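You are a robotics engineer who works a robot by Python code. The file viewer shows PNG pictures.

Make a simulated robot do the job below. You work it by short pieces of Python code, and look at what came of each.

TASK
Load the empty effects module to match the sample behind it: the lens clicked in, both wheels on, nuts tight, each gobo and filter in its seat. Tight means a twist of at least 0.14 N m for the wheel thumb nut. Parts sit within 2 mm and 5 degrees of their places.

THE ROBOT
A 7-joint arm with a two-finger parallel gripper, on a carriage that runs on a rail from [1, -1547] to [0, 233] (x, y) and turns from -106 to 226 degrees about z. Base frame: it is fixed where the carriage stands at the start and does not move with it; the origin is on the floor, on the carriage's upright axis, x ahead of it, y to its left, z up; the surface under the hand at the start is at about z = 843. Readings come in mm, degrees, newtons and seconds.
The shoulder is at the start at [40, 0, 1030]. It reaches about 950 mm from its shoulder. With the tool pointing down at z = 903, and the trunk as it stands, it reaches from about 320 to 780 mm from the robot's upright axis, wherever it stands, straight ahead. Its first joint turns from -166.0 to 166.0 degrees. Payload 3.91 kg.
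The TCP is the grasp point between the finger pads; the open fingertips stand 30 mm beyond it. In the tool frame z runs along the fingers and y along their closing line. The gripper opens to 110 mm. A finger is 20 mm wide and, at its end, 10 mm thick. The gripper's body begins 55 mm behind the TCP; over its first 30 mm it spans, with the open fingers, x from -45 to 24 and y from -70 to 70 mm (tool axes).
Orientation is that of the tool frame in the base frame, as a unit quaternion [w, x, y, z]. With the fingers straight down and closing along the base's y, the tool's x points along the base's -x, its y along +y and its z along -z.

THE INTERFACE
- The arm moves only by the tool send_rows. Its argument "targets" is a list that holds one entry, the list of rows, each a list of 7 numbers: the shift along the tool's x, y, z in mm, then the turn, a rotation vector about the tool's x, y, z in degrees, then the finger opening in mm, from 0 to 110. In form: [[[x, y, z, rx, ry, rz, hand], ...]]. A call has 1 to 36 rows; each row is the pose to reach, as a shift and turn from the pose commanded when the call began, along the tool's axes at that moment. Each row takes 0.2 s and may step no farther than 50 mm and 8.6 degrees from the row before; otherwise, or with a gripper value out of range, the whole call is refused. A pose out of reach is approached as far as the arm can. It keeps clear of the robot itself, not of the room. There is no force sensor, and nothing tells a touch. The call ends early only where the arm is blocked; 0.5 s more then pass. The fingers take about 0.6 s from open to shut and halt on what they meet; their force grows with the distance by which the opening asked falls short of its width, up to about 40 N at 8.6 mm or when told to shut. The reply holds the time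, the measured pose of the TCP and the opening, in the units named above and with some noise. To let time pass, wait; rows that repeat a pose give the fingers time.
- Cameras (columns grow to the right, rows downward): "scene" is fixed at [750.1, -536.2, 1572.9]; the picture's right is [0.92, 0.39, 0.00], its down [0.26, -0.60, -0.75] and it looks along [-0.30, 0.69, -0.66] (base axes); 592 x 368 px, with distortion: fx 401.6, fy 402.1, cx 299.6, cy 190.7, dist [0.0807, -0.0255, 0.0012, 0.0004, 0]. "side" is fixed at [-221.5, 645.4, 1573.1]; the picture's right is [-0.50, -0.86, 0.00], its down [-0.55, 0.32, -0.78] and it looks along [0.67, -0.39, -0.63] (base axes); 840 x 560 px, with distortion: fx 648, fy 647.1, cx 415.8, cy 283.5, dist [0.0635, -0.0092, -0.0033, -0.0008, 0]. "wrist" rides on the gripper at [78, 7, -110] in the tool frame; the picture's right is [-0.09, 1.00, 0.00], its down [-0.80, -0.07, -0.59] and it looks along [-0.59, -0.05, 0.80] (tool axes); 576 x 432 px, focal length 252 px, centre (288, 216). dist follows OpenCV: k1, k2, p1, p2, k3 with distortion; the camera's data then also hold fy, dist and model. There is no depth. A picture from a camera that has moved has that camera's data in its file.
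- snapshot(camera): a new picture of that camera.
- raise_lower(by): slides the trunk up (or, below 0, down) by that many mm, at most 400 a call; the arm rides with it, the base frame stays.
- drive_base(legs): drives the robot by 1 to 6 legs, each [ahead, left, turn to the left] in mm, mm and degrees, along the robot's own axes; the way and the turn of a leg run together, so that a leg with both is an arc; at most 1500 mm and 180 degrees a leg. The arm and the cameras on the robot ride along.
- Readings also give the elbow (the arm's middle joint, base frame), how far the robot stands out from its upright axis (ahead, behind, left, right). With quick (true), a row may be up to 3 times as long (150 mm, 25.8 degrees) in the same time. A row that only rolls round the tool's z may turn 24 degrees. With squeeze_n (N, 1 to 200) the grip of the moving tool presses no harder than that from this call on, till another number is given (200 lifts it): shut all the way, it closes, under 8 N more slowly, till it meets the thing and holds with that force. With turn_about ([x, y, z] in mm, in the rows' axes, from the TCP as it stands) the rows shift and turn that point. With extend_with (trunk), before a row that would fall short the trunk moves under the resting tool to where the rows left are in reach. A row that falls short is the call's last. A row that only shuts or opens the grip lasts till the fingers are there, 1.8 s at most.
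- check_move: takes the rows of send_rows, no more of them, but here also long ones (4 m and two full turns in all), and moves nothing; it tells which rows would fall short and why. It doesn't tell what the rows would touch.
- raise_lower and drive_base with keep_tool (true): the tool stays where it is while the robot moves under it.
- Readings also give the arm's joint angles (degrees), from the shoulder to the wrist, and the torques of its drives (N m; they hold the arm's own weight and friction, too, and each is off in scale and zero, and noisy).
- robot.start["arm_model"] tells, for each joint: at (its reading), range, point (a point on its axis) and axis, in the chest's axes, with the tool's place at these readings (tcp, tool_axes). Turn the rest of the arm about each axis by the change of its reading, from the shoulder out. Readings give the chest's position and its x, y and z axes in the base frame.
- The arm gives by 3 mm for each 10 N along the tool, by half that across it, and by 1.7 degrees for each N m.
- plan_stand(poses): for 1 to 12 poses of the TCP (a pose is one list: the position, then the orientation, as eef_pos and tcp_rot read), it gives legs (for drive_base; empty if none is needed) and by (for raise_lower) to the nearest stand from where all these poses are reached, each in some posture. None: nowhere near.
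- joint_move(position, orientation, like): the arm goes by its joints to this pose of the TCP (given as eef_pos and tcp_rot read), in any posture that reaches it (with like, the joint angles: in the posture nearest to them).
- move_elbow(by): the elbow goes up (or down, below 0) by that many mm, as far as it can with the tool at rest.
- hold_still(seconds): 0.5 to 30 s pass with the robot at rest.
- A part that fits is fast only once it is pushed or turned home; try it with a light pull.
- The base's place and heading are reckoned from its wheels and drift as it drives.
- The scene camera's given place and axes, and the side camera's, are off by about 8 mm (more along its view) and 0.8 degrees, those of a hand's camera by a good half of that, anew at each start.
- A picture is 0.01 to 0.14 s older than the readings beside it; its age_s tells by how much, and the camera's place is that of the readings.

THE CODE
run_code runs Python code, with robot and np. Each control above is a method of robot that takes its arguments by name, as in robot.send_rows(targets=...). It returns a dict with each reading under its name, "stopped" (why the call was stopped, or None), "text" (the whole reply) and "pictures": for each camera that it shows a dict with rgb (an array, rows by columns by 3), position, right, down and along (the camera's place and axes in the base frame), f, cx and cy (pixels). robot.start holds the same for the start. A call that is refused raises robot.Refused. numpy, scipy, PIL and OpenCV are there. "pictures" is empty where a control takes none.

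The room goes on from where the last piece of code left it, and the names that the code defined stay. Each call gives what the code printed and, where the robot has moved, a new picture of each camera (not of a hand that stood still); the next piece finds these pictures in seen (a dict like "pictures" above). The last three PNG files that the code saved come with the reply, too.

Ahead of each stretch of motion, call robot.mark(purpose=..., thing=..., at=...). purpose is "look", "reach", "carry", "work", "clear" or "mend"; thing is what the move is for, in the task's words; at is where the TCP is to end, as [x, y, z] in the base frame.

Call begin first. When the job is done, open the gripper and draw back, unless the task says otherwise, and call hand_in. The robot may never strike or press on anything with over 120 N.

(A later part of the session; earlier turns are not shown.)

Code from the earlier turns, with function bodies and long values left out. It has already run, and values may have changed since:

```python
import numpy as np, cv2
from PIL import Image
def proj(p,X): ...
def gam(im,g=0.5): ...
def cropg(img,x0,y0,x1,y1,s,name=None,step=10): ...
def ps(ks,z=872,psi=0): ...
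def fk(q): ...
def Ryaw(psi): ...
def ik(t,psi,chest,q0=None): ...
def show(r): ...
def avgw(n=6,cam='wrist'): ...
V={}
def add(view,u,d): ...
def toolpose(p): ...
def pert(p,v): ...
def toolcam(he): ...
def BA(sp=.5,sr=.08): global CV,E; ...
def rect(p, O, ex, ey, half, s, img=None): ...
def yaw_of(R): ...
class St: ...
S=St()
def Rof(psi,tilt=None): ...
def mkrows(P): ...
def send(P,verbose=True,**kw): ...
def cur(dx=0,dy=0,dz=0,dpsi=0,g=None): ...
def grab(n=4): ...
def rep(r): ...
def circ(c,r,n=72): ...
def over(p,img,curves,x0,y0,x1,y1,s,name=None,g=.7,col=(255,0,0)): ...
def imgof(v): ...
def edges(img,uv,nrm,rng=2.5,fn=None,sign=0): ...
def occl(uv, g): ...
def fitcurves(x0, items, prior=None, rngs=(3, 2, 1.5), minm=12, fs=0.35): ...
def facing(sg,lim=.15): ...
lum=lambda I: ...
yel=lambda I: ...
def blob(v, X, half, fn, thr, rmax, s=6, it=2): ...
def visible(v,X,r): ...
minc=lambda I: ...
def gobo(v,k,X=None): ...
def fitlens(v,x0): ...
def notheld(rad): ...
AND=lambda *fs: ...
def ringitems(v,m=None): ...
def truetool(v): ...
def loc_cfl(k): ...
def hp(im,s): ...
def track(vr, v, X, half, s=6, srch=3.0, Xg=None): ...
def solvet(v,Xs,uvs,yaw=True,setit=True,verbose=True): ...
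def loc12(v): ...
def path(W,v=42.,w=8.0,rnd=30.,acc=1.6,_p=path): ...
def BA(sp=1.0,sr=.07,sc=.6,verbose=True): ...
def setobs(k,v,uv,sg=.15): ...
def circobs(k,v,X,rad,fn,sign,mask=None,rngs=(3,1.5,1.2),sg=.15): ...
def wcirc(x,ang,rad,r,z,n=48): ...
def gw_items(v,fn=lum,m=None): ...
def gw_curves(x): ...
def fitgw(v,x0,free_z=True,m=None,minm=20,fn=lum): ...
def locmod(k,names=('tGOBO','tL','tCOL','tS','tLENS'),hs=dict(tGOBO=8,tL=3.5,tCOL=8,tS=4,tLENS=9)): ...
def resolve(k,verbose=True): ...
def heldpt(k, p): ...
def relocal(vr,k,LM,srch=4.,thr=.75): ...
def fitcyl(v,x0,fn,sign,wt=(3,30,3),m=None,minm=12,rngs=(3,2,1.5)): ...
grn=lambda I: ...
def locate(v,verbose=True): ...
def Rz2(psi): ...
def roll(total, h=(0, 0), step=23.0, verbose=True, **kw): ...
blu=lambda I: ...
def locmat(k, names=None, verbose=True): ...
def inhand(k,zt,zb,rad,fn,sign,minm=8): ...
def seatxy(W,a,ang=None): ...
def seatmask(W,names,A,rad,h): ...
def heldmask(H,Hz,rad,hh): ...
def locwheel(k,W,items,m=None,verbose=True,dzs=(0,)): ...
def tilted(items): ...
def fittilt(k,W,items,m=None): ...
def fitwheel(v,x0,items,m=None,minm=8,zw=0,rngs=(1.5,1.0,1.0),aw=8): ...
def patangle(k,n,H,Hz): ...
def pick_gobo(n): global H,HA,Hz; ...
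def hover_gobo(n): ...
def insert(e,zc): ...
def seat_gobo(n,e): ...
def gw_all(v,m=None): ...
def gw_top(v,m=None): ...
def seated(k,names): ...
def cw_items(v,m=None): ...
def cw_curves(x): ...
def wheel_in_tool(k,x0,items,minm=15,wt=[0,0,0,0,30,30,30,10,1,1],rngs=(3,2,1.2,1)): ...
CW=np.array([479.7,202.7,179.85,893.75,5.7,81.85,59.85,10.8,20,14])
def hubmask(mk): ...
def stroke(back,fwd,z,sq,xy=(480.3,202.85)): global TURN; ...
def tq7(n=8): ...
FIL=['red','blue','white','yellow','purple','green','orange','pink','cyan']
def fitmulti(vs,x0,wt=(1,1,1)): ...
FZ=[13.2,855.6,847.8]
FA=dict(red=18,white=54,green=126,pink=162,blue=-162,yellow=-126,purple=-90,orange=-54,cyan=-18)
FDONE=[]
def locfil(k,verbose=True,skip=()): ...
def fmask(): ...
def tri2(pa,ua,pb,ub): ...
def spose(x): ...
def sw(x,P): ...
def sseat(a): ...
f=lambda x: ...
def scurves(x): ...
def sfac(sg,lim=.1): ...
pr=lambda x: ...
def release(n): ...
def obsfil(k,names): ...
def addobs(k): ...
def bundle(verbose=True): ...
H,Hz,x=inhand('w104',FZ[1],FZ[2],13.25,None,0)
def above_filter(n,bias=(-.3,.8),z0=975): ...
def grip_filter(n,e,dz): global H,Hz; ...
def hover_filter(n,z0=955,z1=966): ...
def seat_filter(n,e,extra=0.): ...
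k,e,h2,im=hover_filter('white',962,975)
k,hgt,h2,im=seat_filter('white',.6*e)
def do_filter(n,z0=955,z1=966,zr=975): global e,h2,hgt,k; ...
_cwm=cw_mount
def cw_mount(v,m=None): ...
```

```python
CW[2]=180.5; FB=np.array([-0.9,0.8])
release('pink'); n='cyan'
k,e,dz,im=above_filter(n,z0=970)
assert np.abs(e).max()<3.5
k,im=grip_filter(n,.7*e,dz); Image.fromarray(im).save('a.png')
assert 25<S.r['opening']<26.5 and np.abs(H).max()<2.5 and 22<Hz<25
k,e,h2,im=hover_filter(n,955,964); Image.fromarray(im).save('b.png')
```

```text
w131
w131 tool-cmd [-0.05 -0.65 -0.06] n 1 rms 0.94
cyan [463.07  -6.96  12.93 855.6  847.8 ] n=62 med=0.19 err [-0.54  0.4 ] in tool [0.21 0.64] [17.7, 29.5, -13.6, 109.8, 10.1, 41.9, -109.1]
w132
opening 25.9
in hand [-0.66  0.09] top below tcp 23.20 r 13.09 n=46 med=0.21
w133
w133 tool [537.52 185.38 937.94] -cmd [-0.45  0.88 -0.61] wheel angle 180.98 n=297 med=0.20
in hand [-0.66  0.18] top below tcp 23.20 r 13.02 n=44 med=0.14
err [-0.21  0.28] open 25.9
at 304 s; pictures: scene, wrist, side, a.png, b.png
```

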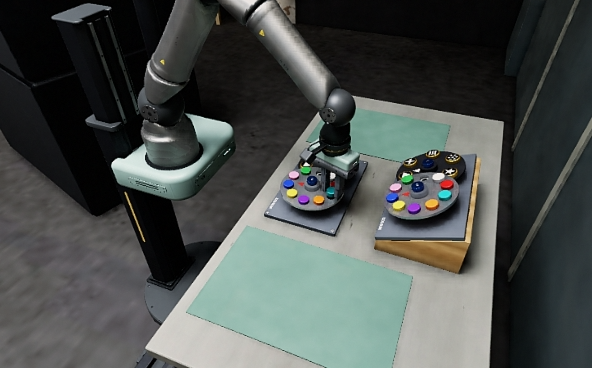

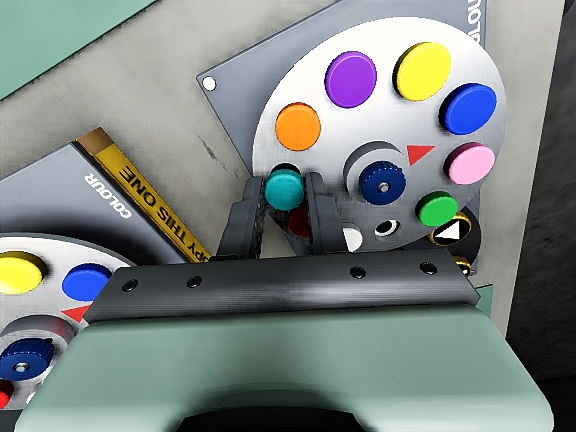

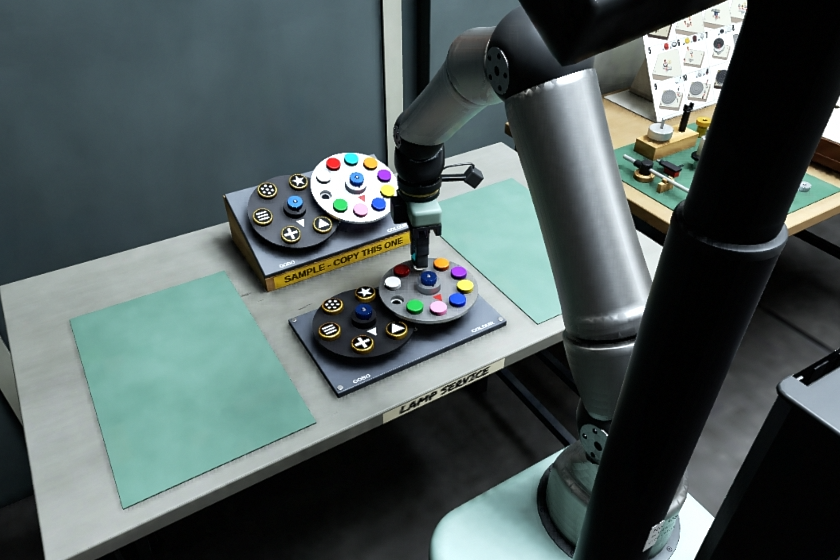

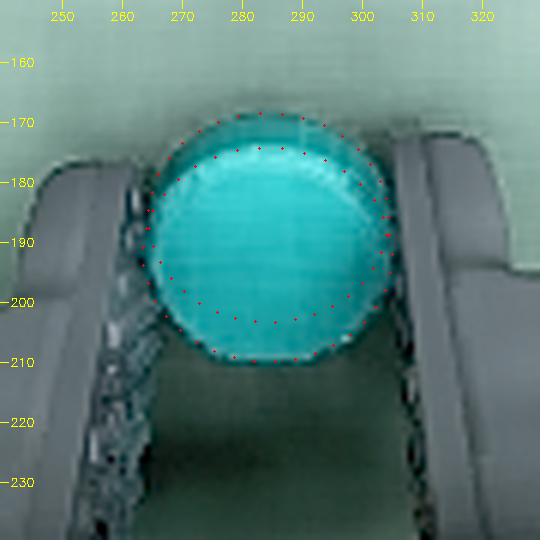

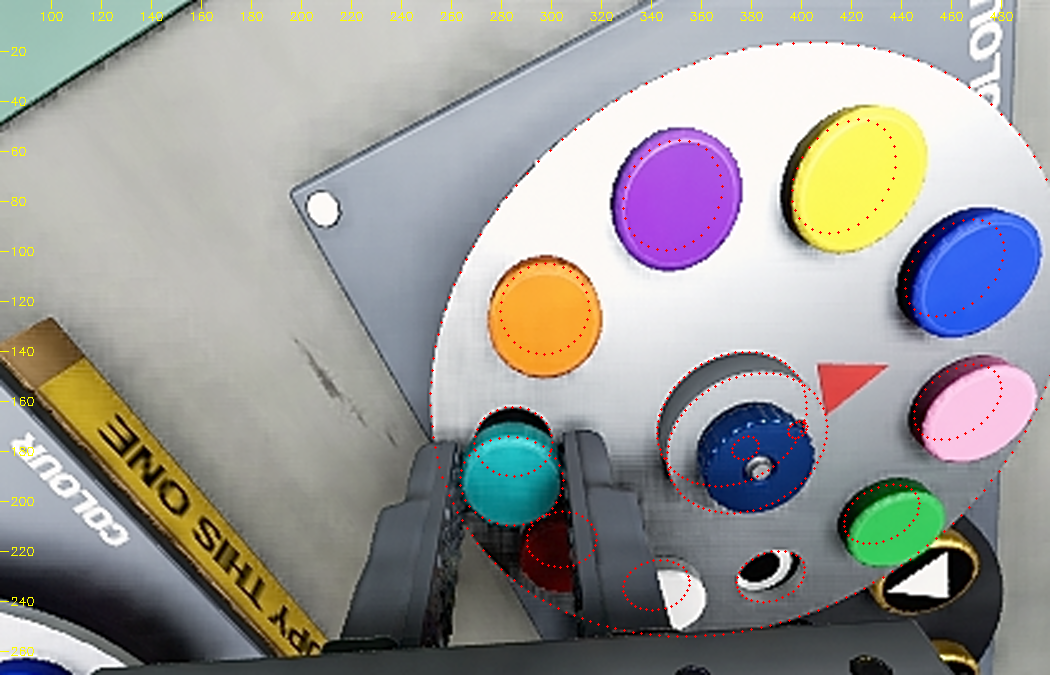

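```python
zc=CW[3]+9.3+Hz; D=zc-S.t[2]; dx,dy=.4*e; tx,ty=1.35*np.array([-.31,-.95])
r=send([cur(dx,dy,-1.5),cur(dx,dy,-4.2),cur(dx,dy,.62*D),cur(dx+.5*tx,dy+.5*ty,.8*D),cur(dx+tx,dy+ty,.92*D),cur(dx+tx,dy+ty,D)])
k=grab(3); t,R,x=locwheel(k,np.r_[CW[:2],180.3,CW[3:]],cw_mount,fmask())
h2,_,xx=inhand(k,t[2]-Hz,t[2]-Hz-7.8,FZ[0],None,0)
print('top above wheel %.2f'%(t[2]-Hz-CW[3]),'err',seatxy(CW,FA[n],x[2])-heldpt(k,[*H,-Hz-10])[:2])
over(CV[k],V[k]['rgb'],cw_curves(np.r_[CW[:2],x[2],CW[3:]])+[circ([xx[0],xx[1],xx[3]],xx[2],36)],120,0,540,270,2.5,'a.png',g=.8);
```

```text
t=305.9 cmd [537.47 183.34 926.25  72.     0.  ] eef-cmd [-1.27 -0.34  0.35] rot [ 0.09  0.07 -0.07] | cam-cmd [-0.51 -0.65  0.9 ] rot [ 0.05  0.2  -0.  ] open 25.9
   q [-3.5, 27.9, -10.4, 105.3, 6.7, 47.5, -82.1] tq [-0.46, -18.31, -1.82, -6.86, -0.05, 0.0, 0.11]
w134
w134 tool [536.51 183.15 926.59] -cmd [-0.96 -0.18  0.34] wheel angle 179.51 n=279 med=0.22
in hand [-0.81  0.24] top below tcp 23.20 r 12.93 n=49 med=0.14
top above wheel 9.64 err [0.36 1.14]
at 306 s; pictures: scene, wrist, side, a.png
```

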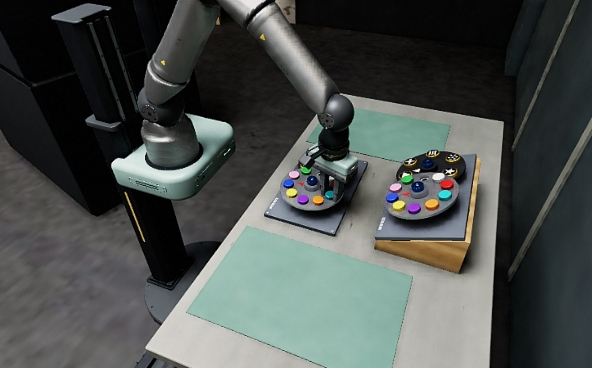

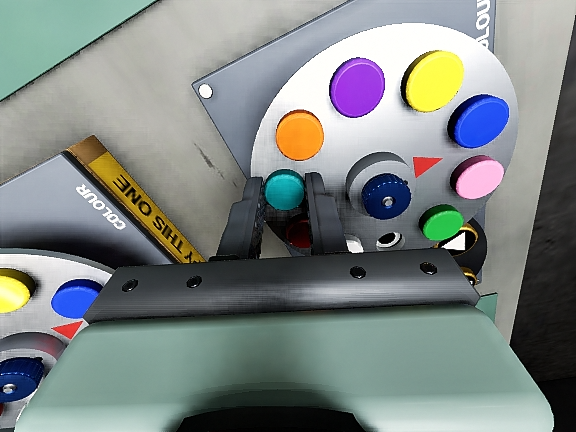

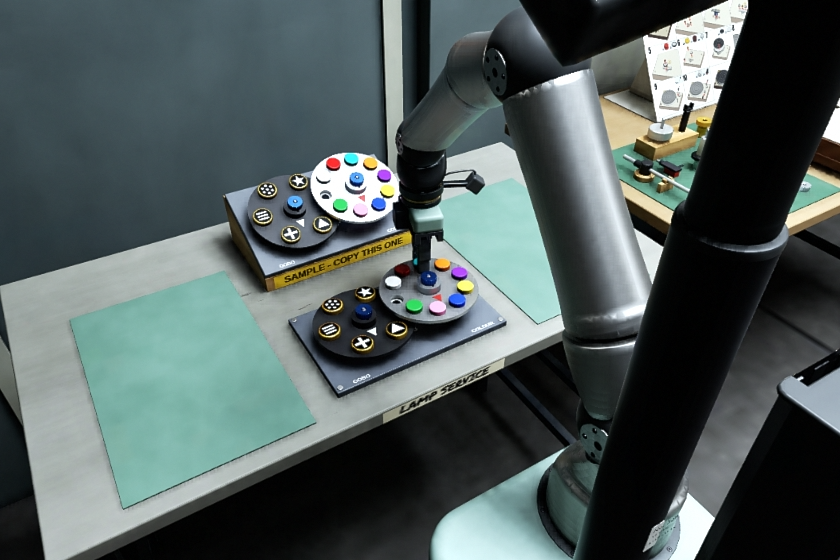

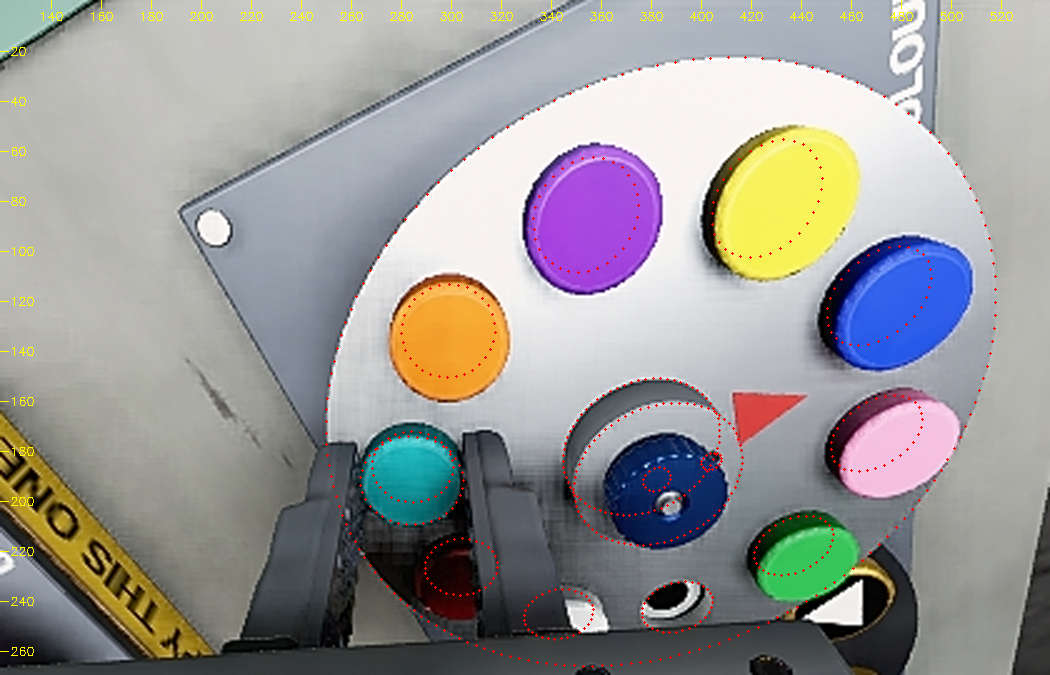

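```python
robot.mark(purpose='clear',thing='cyan filter',at=[S.t[0],S.t[1],1050])
send([cur(g=35)],verbose=False); FDONE.append('cyan')
send(path([[S.t[0],S.t[1],960,S.psi,35],[S.t[0],S.t[1],1050,S.psi,60]],rnd=35,acc=2.2))
k=grab(6)
Image.fromarray(cv2.resize(gam(V[k]['rgb'],.75)[40:300,200:480],None,fx=4,fy=4,interpolation=cv2.INTER_CUBIC)).save('a.png')
def avgcam(c,n=8): return np.mean([robot.snapshot(camera=c)['pictures'][c]['rgb'].astype(float) for _ in range(n)],0).astype(np.uint8)
sd=avgcam('side'); sc=avgcam('scene')
cropg(gam(sd,.8),230,130,520,400,4,'b.png',step=20); cropg(gam(sc,.8),255,135,490,245,5,'c.png',step=20);
```

```text
t=308.1 cmd [ 537.47  183.34 1050.     72.     60.  ] eef-cmd [ 0.23 -0.34  0.1 ] rot [ 0.16 -0.03 -0.07] | cam-cmd [-0.46 -0.72 -1.43] rot [0.16 0.06 0.02] open 59.6
   q [-3.8, 19.0, -10.7, 97.1, 3.9, 64.2, -79.9] tq [0.48, -17.11, -1.43, -8.47, 0.02, 0.0, 0.07]
w135
at 308 s; pictures: scene, wrist, side, a.png, b.png, c.png
```

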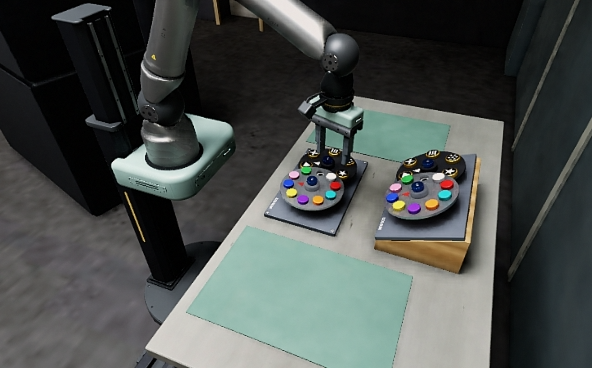

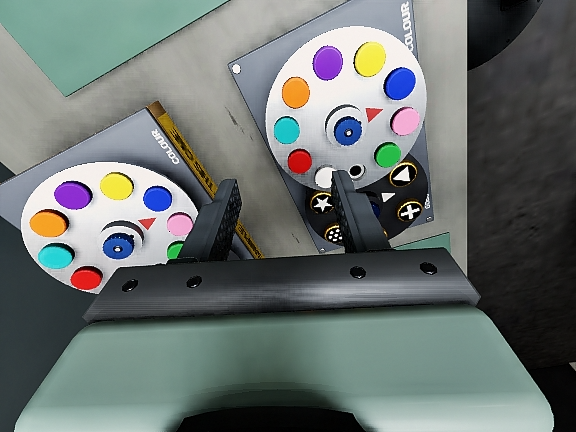

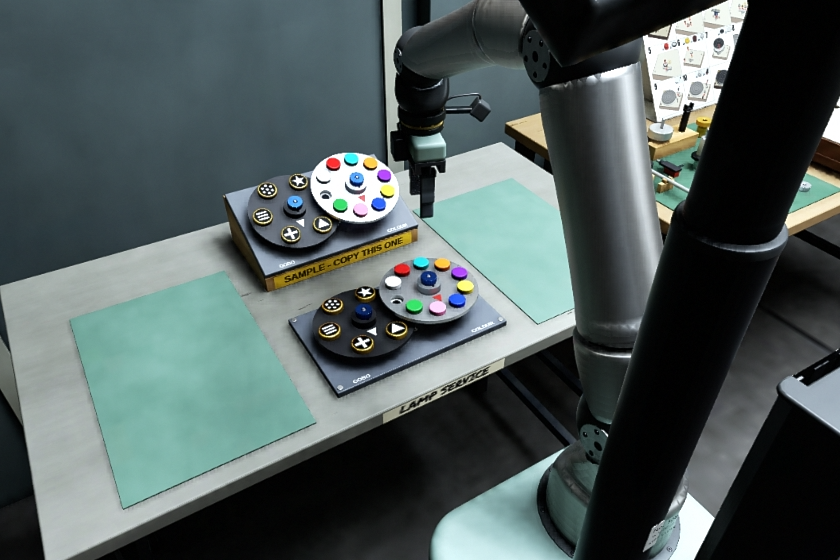

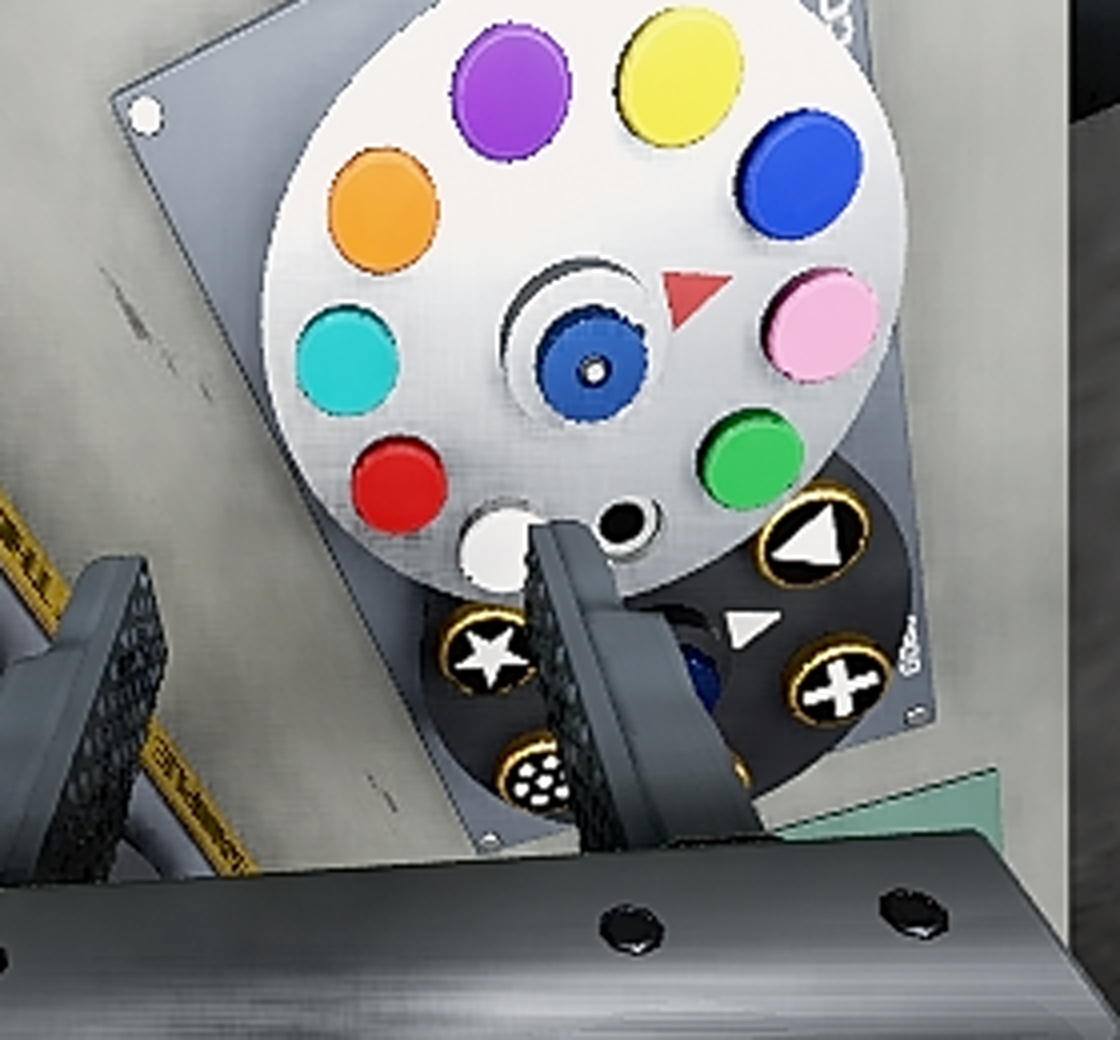

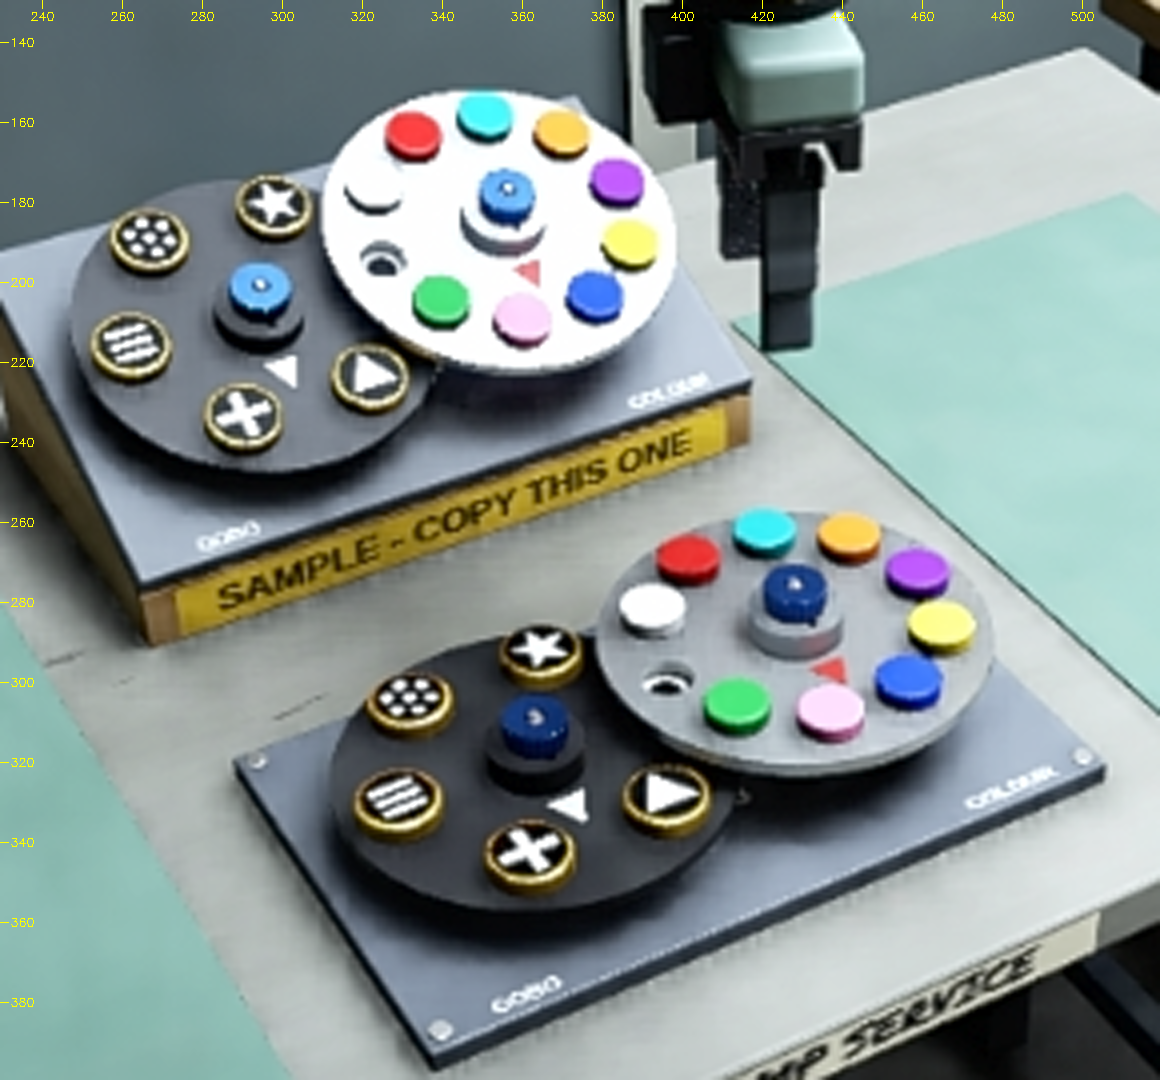

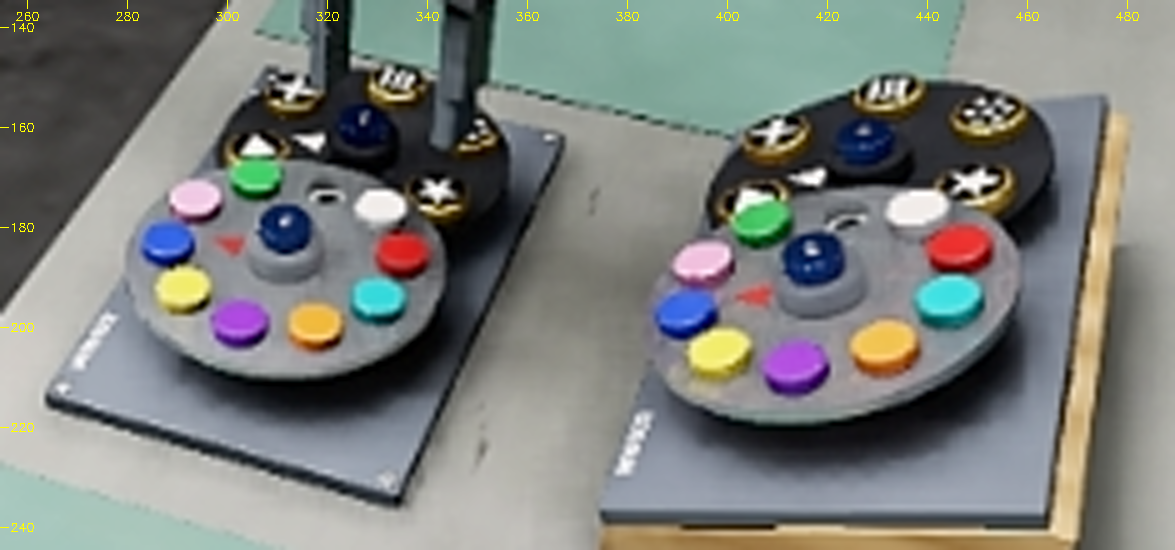

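```python
t,R,x=locwheel(k,np.r_[CW[:2],179.6,CW[3:]],cw_mount,None); W=np.r_[CW[:2],x[2],CW[3:]]
print([v for v in CV if v[0] not in 'wx'])
sv=[v for v in CV if v[0] not in 'wx' and V[v]['rgb'].shape[0]==560][-1]
V['fin']=dict(rgb=sd); CV['fin']=dict(CV[sv])
res={}
for n in FIL:
    s0=seatxy(W,FA[n]); a,i=fitcyl(k,[*s0,13.25,CW[3]+9.1,CW[3]+1.2],None,0,wt=(3,30,3),rngs=(1.5,1.2),minm=10)
    b,j=fitcyl('fin',[*s0,13.25,CW[3]+9.1,CW[3]+1.2],None,0,wt=(3,30,3),rngs=(2.5,1.5,1.2),minm=10)
    X=tri2(CV[k],proj(CV[k],[a[0],a[1],a[3]])[0],CV['fin'],proj(CV['fin'],[b[0],b[1],b[3]])[0]); res[n]=X
    print(n,'xy off (wrist)',a[:2]-s0,'top above wheel %.1f'%(X[2]-CW[3]),i,j)
```

```text
w135 tool [ 536.92  182.37 1048.49] -cmd [-0.54 -0.97 -1.51] wheel angle 179.39 n=455 med=0.17
['scene', 'side']
red xy off (wrist) [-0.11 -0.15] top above wheel 8.8 n=68 med=0.12 n=66 med=0.15
blue xy off (wrist) [0.07 0.16] top above wheel 9.0 n=67 med=0.11 n=63 med=0.09
white xy off (wrist) [-0.41 -0.51] top above wheel 9.2 n=39 med=0.11 n=68 med=0.13
yellow xy off (wrist) [0.22 0.12] top above wheel 9.6 n=69 med=0.11 n=67 med=0.09
purple xy off (wrist) [ 0.19 -0.  ] top above wheel 8.9 n=69 med=0.16 n=68 med=0.06
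green xy off (wrist) [ 0.22 -0.07] top above wheel 8.8 n=68 med=0.12 n=68 med=0.08
orange xy off (wrist) [0.15 0.15] top above wheel 8.8 n=69 med=0.11 n=68 med=0.08
pink xy off (wrist) [-0.32 -0.21] top above wheel 9.0 n=68 med=0.16 n=68 med=0.09
cyan xy off (wrist) [ 0.03 -0.29] top above wheel 9.1 n=68 med=0.11 n=68 med=0.08
at 308 s; pictures: none, as the robot has not moved
```

Request:
hand_in()

```text
Handed in.
```

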